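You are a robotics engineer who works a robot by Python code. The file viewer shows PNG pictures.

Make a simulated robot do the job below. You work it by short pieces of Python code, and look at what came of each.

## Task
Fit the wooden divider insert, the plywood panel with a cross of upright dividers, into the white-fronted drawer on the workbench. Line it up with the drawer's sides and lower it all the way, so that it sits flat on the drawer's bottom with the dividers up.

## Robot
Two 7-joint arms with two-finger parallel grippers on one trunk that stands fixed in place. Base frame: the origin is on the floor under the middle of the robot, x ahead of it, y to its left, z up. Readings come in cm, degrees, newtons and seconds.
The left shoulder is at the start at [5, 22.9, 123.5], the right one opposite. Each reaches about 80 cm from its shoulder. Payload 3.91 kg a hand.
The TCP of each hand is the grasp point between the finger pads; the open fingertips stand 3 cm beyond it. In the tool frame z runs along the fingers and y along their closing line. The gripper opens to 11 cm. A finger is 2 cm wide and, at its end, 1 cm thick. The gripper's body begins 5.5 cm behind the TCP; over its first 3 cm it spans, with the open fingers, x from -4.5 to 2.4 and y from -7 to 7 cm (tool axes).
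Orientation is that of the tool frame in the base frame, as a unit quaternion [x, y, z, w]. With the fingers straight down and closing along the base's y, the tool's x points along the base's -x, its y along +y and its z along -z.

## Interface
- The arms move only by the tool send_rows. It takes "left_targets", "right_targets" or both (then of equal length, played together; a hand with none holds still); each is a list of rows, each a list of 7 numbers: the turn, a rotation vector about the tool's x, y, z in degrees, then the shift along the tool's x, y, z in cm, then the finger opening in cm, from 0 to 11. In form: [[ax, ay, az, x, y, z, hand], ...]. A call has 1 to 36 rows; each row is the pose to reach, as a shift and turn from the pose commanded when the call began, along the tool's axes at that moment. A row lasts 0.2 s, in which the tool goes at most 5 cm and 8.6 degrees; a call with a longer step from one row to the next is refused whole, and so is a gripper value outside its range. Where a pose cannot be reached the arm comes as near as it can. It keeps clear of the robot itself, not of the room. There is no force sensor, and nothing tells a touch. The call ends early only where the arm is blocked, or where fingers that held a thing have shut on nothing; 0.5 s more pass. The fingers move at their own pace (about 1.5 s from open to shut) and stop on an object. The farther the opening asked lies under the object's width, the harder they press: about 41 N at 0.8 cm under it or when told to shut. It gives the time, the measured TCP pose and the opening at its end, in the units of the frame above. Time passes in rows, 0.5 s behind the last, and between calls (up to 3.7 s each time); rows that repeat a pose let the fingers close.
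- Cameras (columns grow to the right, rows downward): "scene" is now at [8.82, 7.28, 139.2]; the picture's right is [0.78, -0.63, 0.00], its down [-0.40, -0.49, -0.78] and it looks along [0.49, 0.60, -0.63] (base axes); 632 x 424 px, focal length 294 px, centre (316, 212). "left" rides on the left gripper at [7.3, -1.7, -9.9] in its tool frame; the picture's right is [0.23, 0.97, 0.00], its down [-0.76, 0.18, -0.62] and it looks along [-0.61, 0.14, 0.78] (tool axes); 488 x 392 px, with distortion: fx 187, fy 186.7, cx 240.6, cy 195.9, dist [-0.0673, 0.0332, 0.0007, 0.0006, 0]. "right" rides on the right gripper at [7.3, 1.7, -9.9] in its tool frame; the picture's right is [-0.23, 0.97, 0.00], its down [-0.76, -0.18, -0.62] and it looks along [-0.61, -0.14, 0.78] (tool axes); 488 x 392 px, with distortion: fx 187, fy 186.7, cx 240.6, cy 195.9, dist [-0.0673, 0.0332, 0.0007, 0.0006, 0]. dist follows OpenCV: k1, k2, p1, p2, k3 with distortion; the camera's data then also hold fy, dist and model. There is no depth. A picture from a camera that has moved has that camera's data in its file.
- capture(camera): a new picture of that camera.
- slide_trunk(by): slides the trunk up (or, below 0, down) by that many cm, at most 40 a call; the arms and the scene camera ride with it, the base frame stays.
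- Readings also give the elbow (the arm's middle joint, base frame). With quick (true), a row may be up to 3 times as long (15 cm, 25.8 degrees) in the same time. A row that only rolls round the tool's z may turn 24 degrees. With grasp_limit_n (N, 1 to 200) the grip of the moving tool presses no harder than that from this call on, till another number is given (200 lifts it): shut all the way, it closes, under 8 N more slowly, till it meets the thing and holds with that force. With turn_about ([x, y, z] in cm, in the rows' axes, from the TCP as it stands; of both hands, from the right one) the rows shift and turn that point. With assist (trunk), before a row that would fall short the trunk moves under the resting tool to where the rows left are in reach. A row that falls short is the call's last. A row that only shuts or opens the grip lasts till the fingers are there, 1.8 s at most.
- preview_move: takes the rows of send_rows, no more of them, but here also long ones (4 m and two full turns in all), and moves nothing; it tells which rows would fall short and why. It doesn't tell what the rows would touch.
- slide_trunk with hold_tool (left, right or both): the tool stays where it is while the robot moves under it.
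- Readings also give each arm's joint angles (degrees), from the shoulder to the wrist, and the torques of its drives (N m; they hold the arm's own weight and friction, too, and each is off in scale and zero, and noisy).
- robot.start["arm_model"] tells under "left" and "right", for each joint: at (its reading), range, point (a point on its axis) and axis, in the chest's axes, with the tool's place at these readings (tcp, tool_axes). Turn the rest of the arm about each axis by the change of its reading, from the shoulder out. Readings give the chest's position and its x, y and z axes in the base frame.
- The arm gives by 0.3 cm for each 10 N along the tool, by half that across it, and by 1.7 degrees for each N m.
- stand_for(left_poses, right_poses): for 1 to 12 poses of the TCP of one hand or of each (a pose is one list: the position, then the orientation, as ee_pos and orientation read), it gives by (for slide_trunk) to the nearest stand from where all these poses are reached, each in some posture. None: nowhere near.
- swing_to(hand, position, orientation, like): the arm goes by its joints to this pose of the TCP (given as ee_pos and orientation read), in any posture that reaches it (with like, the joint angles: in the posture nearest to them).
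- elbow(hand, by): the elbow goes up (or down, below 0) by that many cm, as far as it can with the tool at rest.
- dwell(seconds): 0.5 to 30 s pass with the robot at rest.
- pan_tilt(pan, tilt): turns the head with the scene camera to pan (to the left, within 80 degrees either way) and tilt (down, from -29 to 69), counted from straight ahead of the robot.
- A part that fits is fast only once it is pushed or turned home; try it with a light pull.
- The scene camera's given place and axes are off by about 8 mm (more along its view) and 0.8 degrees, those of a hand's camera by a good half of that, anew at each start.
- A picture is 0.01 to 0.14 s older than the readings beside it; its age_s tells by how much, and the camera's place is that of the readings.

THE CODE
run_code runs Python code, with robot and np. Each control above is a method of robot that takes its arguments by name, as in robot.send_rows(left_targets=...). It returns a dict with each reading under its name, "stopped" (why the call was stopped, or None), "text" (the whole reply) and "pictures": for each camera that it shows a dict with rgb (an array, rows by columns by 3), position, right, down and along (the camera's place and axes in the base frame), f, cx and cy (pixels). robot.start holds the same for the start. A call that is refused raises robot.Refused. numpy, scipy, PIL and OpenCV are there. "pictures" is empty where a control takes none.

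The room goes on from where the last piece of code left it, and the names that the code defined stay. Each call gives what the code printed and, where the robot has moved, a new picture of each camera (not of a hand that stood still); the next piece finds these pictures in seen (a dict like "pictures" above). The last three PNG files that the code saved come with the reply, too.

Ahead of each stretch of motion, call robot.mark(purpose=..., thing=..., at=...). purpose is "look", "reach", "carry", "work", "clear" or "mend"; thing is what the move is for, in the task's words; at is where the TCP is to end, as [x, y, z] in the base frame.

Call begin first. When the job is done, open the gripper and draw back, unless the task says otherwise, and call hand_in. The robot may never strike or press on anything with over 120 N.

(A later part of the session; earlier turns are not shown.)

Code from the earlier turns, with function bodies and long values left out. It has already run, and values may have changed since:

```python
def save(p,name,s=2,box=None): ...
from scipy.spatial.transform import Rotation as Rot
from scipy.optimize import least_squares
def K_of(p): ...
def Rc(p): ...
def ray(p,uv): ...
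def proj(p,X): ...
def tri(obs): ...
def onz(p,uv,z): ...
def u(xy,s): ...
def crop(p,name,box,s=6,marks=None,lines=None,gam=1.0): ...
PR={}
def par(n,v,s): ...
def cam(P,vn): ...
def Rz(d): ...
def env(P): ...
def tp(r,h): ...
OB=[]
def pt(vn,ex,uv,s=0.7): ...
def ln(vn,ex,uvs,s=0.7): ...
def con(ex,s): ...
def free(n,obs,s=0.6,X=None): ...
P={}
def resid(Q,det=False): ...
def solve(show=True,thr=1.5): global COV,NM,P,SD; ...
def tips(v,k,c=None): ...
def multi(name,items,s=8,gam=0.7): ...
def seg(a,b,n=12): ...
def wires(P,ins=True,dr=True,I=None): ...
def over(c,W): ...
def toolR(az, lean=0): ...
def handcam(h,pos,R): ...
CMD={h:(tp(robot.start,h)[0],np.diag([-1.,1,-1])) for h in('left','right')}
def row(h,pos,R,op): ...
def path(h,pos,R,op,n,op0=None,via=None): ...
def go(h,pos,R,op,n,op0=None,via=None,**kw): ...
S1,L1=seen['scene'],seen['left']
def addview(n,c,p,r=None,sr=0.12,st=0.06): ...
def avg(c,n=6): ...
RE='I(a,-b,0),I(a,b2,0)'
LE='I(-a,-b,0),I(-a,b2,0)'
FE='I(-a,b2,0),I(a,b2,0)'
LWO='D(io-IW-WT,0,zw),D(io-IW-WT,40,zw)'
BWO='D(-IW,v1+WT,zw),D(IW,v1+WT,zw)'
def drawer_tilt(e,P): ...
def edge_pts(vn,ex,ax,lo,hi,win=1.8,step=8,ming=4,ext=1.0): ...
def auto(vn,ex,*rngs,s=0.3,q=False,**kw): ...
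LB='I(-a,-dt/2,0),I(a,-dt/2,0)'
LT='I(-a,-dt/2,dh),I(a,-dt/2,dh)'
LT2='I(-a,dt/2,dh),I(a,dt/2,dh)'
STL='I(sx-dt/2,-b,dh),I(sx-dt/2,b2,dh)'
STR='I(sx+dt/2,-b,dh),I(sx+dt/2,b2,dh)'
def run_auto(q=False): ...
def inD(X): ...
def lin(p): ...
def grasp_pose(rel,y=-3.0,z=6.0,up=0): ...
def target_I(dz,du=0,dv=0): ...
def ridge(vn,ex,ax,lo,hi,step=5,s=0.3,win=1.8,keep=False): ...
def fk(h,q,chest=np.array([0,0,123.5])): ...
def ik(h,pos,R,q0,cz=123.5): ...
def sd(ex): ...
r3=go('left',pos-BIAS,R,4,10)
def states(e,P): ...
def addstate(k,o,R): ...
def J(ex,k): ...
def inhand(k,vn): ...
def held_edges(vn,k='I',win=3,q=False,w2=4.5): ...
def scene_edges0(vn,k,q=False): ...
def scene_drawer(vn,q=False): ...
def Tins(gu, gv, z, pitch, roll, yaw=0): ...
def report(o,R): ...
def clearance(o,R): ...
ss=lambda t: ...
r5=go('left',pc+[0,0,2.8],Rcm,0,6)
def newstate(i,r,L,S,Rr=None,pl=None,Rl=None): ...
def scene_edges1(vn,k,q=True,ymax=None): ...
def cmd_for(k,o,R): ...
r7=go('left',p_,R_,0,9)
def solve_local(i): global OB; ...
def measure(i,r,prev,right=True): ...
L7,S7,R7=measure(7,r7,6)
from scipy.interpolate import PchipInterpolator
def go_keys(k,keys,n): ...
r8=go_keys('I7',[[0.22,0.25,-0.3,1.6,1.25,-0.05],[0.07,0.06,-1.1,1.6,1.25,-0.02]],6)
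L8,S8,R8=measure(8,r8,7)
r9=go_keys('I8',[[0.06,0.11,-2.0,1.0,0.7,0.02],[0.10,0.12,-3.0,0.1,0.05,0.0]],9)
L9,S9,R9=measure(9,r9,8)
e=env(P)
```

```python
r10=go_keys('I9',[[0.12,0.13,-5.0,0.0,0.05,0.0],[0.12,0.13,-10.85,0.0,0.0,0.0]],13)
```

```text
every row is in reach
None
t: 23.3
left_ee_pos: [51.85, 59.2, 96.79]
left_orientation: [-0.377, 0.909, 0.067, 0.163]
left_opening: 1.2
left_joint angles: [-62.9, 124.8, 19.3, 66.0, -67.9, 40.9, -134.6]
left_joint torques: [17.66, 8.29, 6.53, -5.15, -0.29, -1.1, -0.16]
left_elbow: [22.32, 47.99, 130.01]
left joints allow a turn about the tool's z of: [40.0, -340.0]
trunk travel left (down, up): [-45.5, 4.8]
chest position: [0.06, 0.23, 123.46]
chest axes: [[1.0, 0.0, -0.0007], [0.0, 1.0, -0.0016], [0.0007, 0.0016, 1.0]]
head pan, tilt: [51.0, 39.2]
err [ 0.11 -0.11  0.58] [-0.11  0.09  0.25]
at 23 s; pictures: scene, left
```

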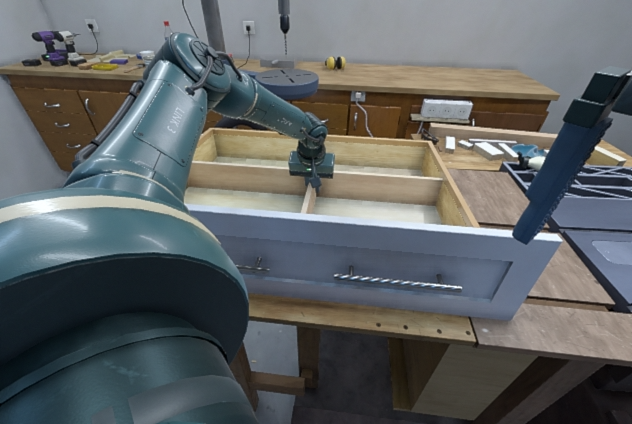

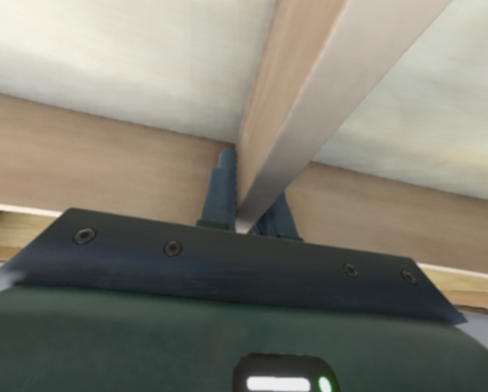

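```python
XL=200
def scene_edges1(vn,k,q=True):
    auto(vn,J(RE,k),('y',208,221),q=q);auto(vn,J(LB,k),('x',196,292),('x',325,430),step=24,q=q)
    auto(vn,J(LT2,k),('x',200,285),('x',340,435),step=24,s=.5,q=q);auto(vn,J(LT,k),('x',200,285),('x',340,435),step=24,s=.5,q=q,win=1.2)
    auto(vn,J(STL,k),('y',194,210),q=q);auto(vn,J(STR,k),('y',194,210),q=q);auto(vn,J(FE,k),('x',222,285),('x',340,418),step=20,q=q)
L10,S10,R10=measure(10,r10,9)
e=env(P);print('floor',P['zf']-P['zw'])
crop(S10,'a.png',(165,110,500,245),5.5)
crop(S10,'b.png',(165,110,500,245),5.5,lines=over(cam(P,'S10'),wires(P,I=e['I10'])))
def jac(q):
    p,R,_=fk('left',q);Jm=[]
    for i in range(7):
        d=np.array(q,float);d[i]+=.01;p2,R2,_=fk('left',d);Jm.append(np.r_[(p2-p)/100,Rot.from_matrix(R2@R.T).as_rotvec()]/np.radians(.01))
    return np.array(Jm)
for n,r in dict(r3=r3,r5=r5,r7=r7,r9=r9,r10=r10).items(): print(n,r['left_joint torques'],jac(r['left_joint angles'])[:,2].round(2))
```

```text
I9 tcp in insert [ 2.02 -3.09  6.06] rot [-0.1  -0.09 -0.15]
from readings
  yaw,roll,pitch [0.15 0.01 0.15]
   NR side gap -0.01  end gap 0.15  over rim -10.65
   NL side gap 0.24  end gap -0.04  over rim -10.63
   FR side gap 0.13  end gap 0.11  over rim -10.51
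   FL side gap 0.11  end gap 0.30  over rim -10.49
local cost 5.1 94
local cost 7.6 98
I10 tcp in insert [ 1.94 -3.17  6.11] rot [ 0.01 -0.   -0.02]
  yaw,roll,pitch [ 0.03  0.01 -0.02]
   NR side gap 0.00  end gap 0.15  over rim -10.62
   NL side gap 0.23  end gap 0.11  over rim -10.61
   FR side gap 0.03  end gap 0.11  over rim -10.64
   FL side gap 0.21  end gap 0.14  over rim -10.63
{'L10_r0': 0.04, 'L10_t0': 0.01, 'L10_r1': 0.06, 'L10_t1': 0.01, 'L10_r2': 0.07, 'L10_t2': 0.02, 'S10_r0': 0.01, 'S10_t0': -0.0, 'S10_r1': -0.0, 'S10_t1': -0.01, 'S10_r2': -0.0, 'S10_t2': 0.0}
floor -10.684355379938793
r3 [14.17, 5.61, 1.83, -3.85, -0.23, -0.12, 0.04] [ 0.49  0.19  0.12 -0.25 -0.04 -0.03 -0.  ]
r5 [21.42, 9.13, 3.43, -7.87, -1.14, -0.32, -0.05] [ 0.49  0.2   0.12 -0.25 -0.04 -0.03 -0.  ]
r7 [19.52, 12.13, 7.59, -6.97, -1.11, -0.88, -0.12] [ 0.47  0.26  0.24 -0.22 -0.04 -0.05 -0.  ]
r9 [20.12, 11.14, 6.98, -6.35, -1.12, -0.94, -0.02] [ 0.47  0.23  0.23 -0.22 -0.03 -0.05 -0.  ]
r10 [17.66, 8.29, 6.53, -5.15, -0.29, -1.1, -0.16] [ 0.47  0.17  0.2  -0.22 -0.03 -0.05 -0.  ]
at 23 s; pictures: a.png, b.png
```

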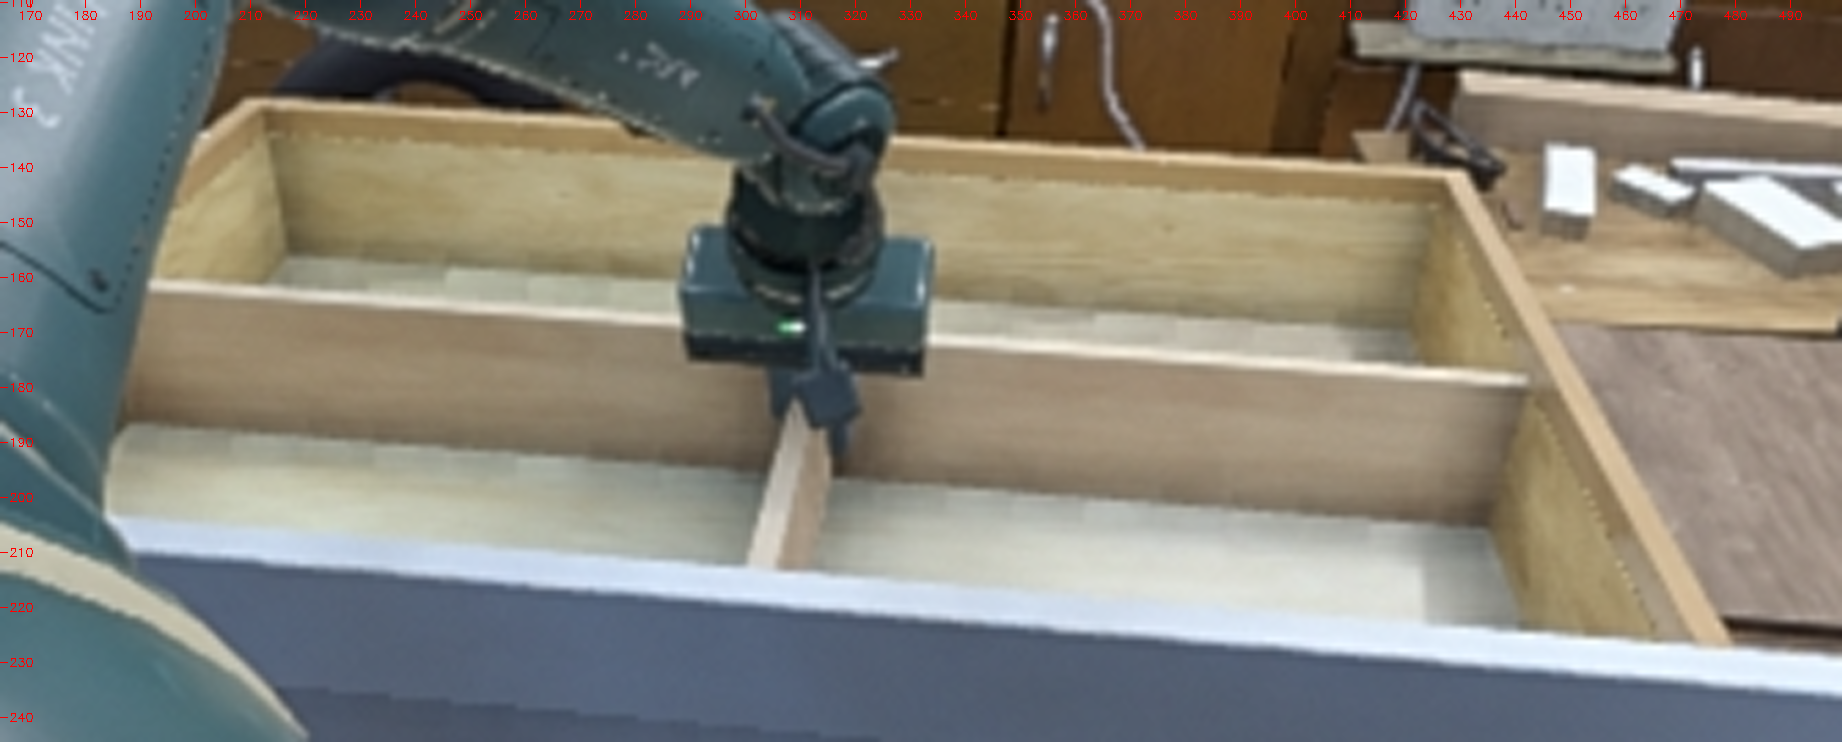

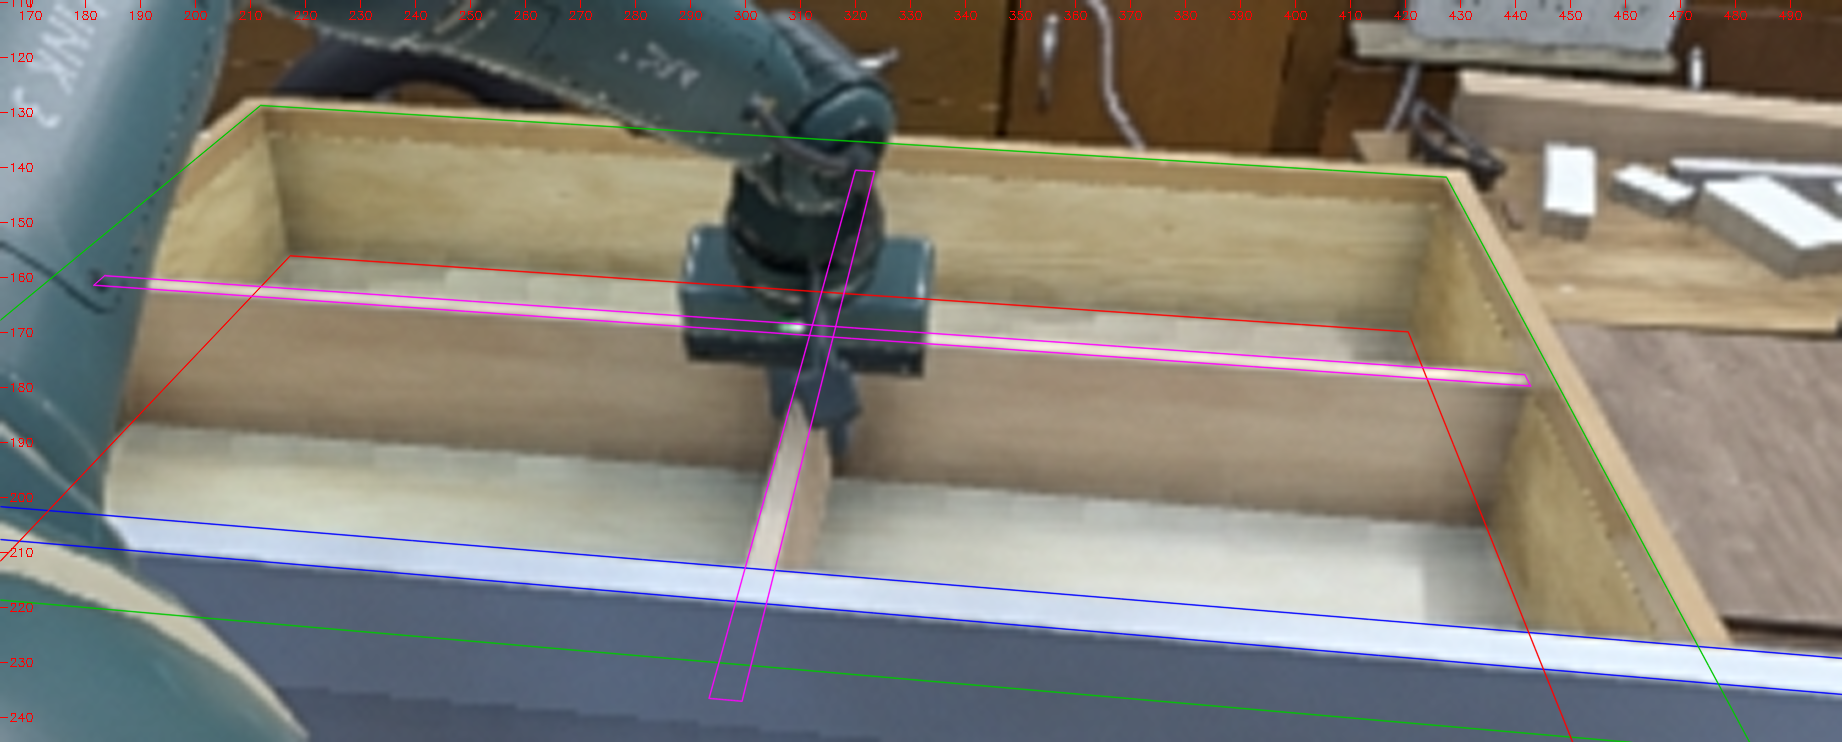

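```python
pc,Rc_=CMD['left'];pe=pc-Rc_[:,2]*27
rows=[[0,0,0,0,0,0,5.0]]+path('left',pe,Rc_,9,12,op0=5)
pv=robot.preview_move(left_targets=rows)['text'];print(pv)
if 'every row' in pv:
    robot.mark(purpose='clear',thing='wooden divider insert',at=[float(x) for x in pe])
    r11=robot.send_rows(left_targets=rows);print(r11['stopped'],r11['text']);CMD['left']=(pe,Rc_)
```

```text
every row is in reach
None t: 27.5
left_ee_pos: [45.01, 52.94, 121.7]
left_orientation: [-0.374, 0.91, 0.068, 0.166]
left_opening: 9.0
left_joint angles: [-10.4, 125.6, 5.9, 89.4, -70.8, 71.2, -129.1]
left_joint torques: [8.15, 9.16, 4.65, -3.22, -0.26, -0.2, -0.03]
left_elbow: [10.49, 48.02, 141.06]
right_ee_pos: [28.77, 2.04, 130.95]
right_orientation: [0.0, 1.0, 0.001, 0.001]
right_opening: 11.02
right_joint angles: [131.7, 12.1, -82.8, 96.9, -47.1, 98.6, -89.0]
right_joint torques: [9.71, 1.96, 5.01, -4.1, -0.06, 0.04, -0.01]
right_elbow: [27.83, -27.62, 144.22]
left joints allow a turn about the tool's z of: [40.0, -310.0]
trunk travel left (down, up): [-45.5, 4.8]
chest position: [-0.01, -0.02, 123.51]
chest axes: [[1.0, 0.0, -0.0001], [0.0, 1.0, -0.0001], [0.0001, 0.0001, 1.0]]
head pan, tilt: [51.0, 39.2]
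at 28 s; pictures: scene, left
```

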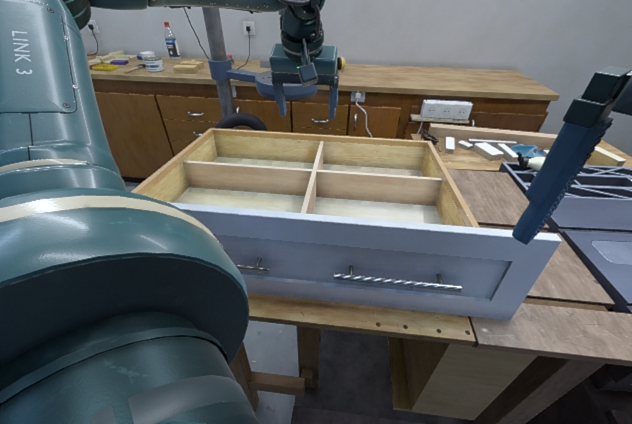

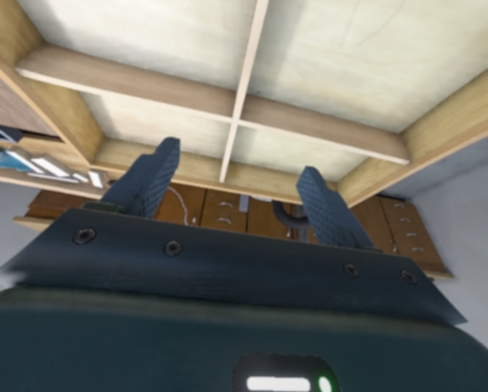

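```python
L11,S11=dict(seen['left']),dict(seen['scene']);lin(L11);lin(S11)
addview('L11','left',L11,r11);addview('S11','scene',S11,sr=.03,st=.03);e=env(P);addstate('I11',e['oI10'],e['RI10']);k='I11'
scene_edges1('S11',k);scene_drawer('S11')
auto('L11',J(LT,k),('x',25,228),('x',245,402),step=25,q=True);auto('L11',J(LB,k),('x',52,230),('x',252,395),step=25,q=True);auto('L11',J(STL,k),('y',4,115),('y',128,178),step=16,q=True)
auto('L11',J(LE,k),('x',405,484),step=16,q=True);auto('L11',J(FE,k),('x',110,150),('x',185,218),('x',235,295),step=16,q=True);auto('L11',BWO,('x',175,295),step=16,q=True);auto('L11',LWO,('x',355,484),step=16,q=True)
solve_local(11);e=env(P);report(e['oI11'],e['RI11']);print('floor',round(P['zf']-P['zw'],2))
crop(L11,'a.png',(0,0,488,260),3,lines=over(cam(P,'L11'),wires(P,I=e['I11'])))
save(np.clip(np.abs(S11['rgb'].astype(int)-S1['rgb'])*3,0,255).astype(np.uint8),'b.png',2)
```

```text
S11 D(-FW,0,zt),D(FW,0,zt) [0.2 0.2 0.  0.  0.1 0.1 0.2 0.2 0.  0.1 0.2 0.1 0.  0.2 0.2] 98
S11 D(FW,0,zb),D(FW,0,zt) [-0.1 -0.1 -0.1 -0.1 -0.2] 26
local cost 12.3 135
  yaw,roll,pitch [ 0.07  0.02 -0.09]
   NR side gap -0.02  end gap 0.24  over rim -10.66
   NL side gap 0.25  end gap 0.15  over rim -10.64
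   FR side gap 0.04  end gap 0.02  over rim -10.74
   FL side gap 0.19  end gap 0.11  over rim -10.72
floor -10.68
at 28 s; pictures: a.png, b.png
```

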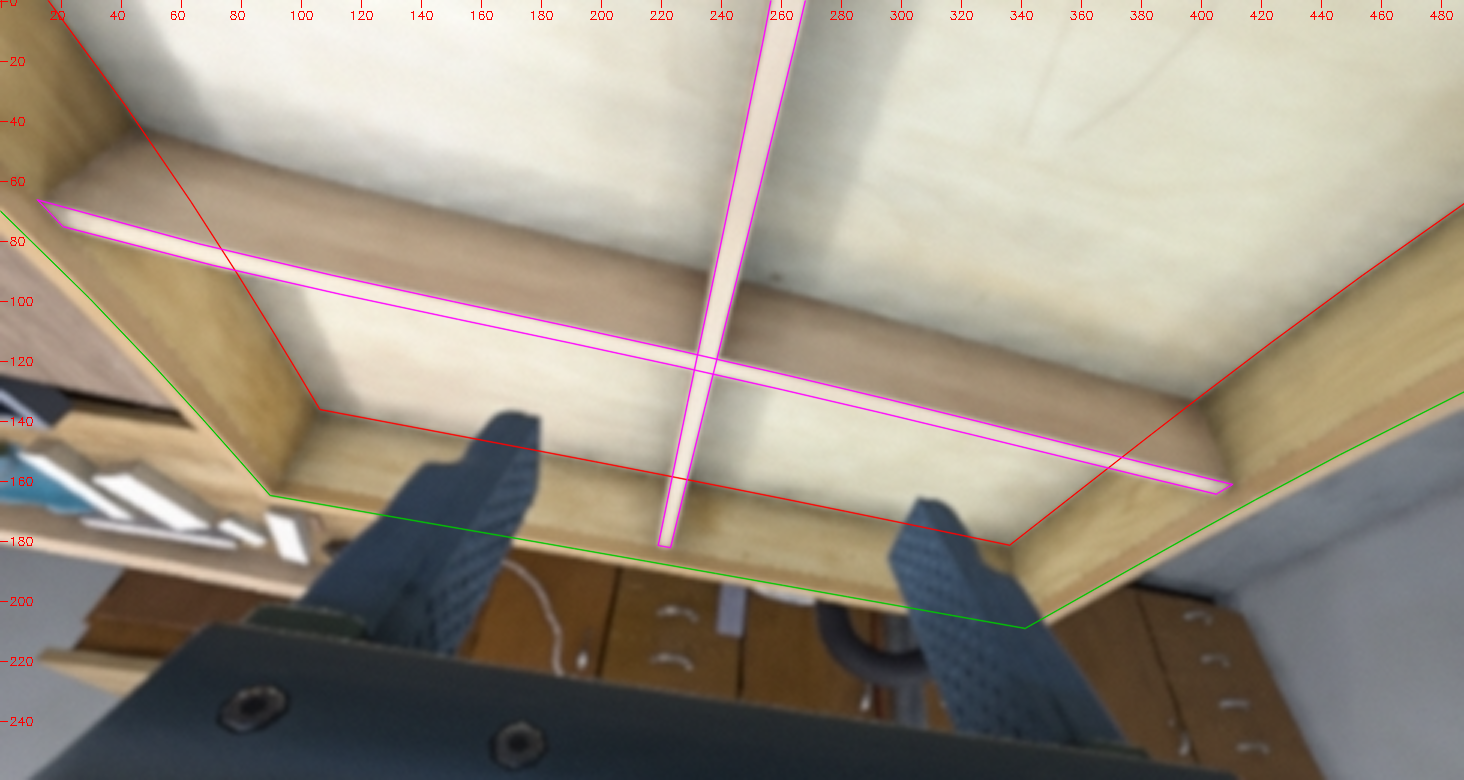

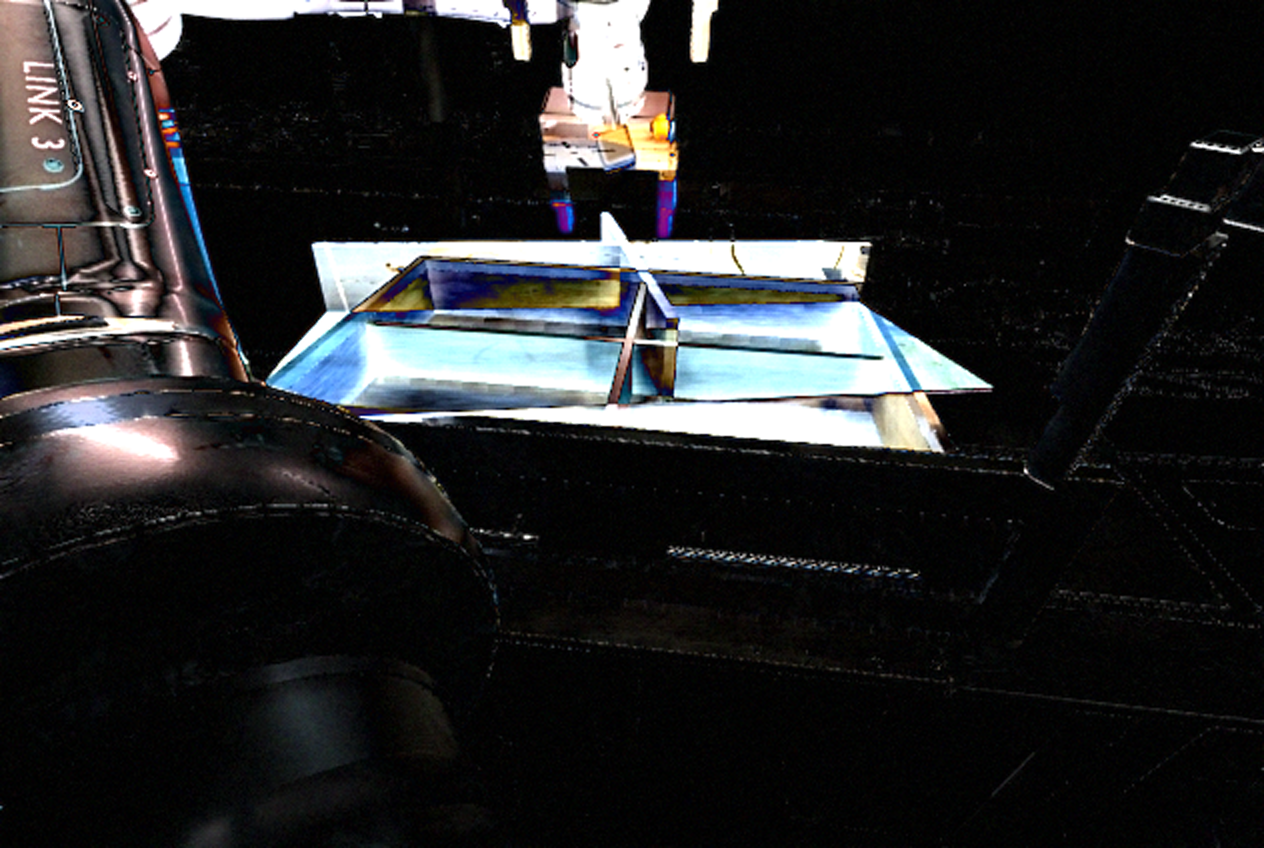

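Request:
hand_in()

```text
Handed in.
```

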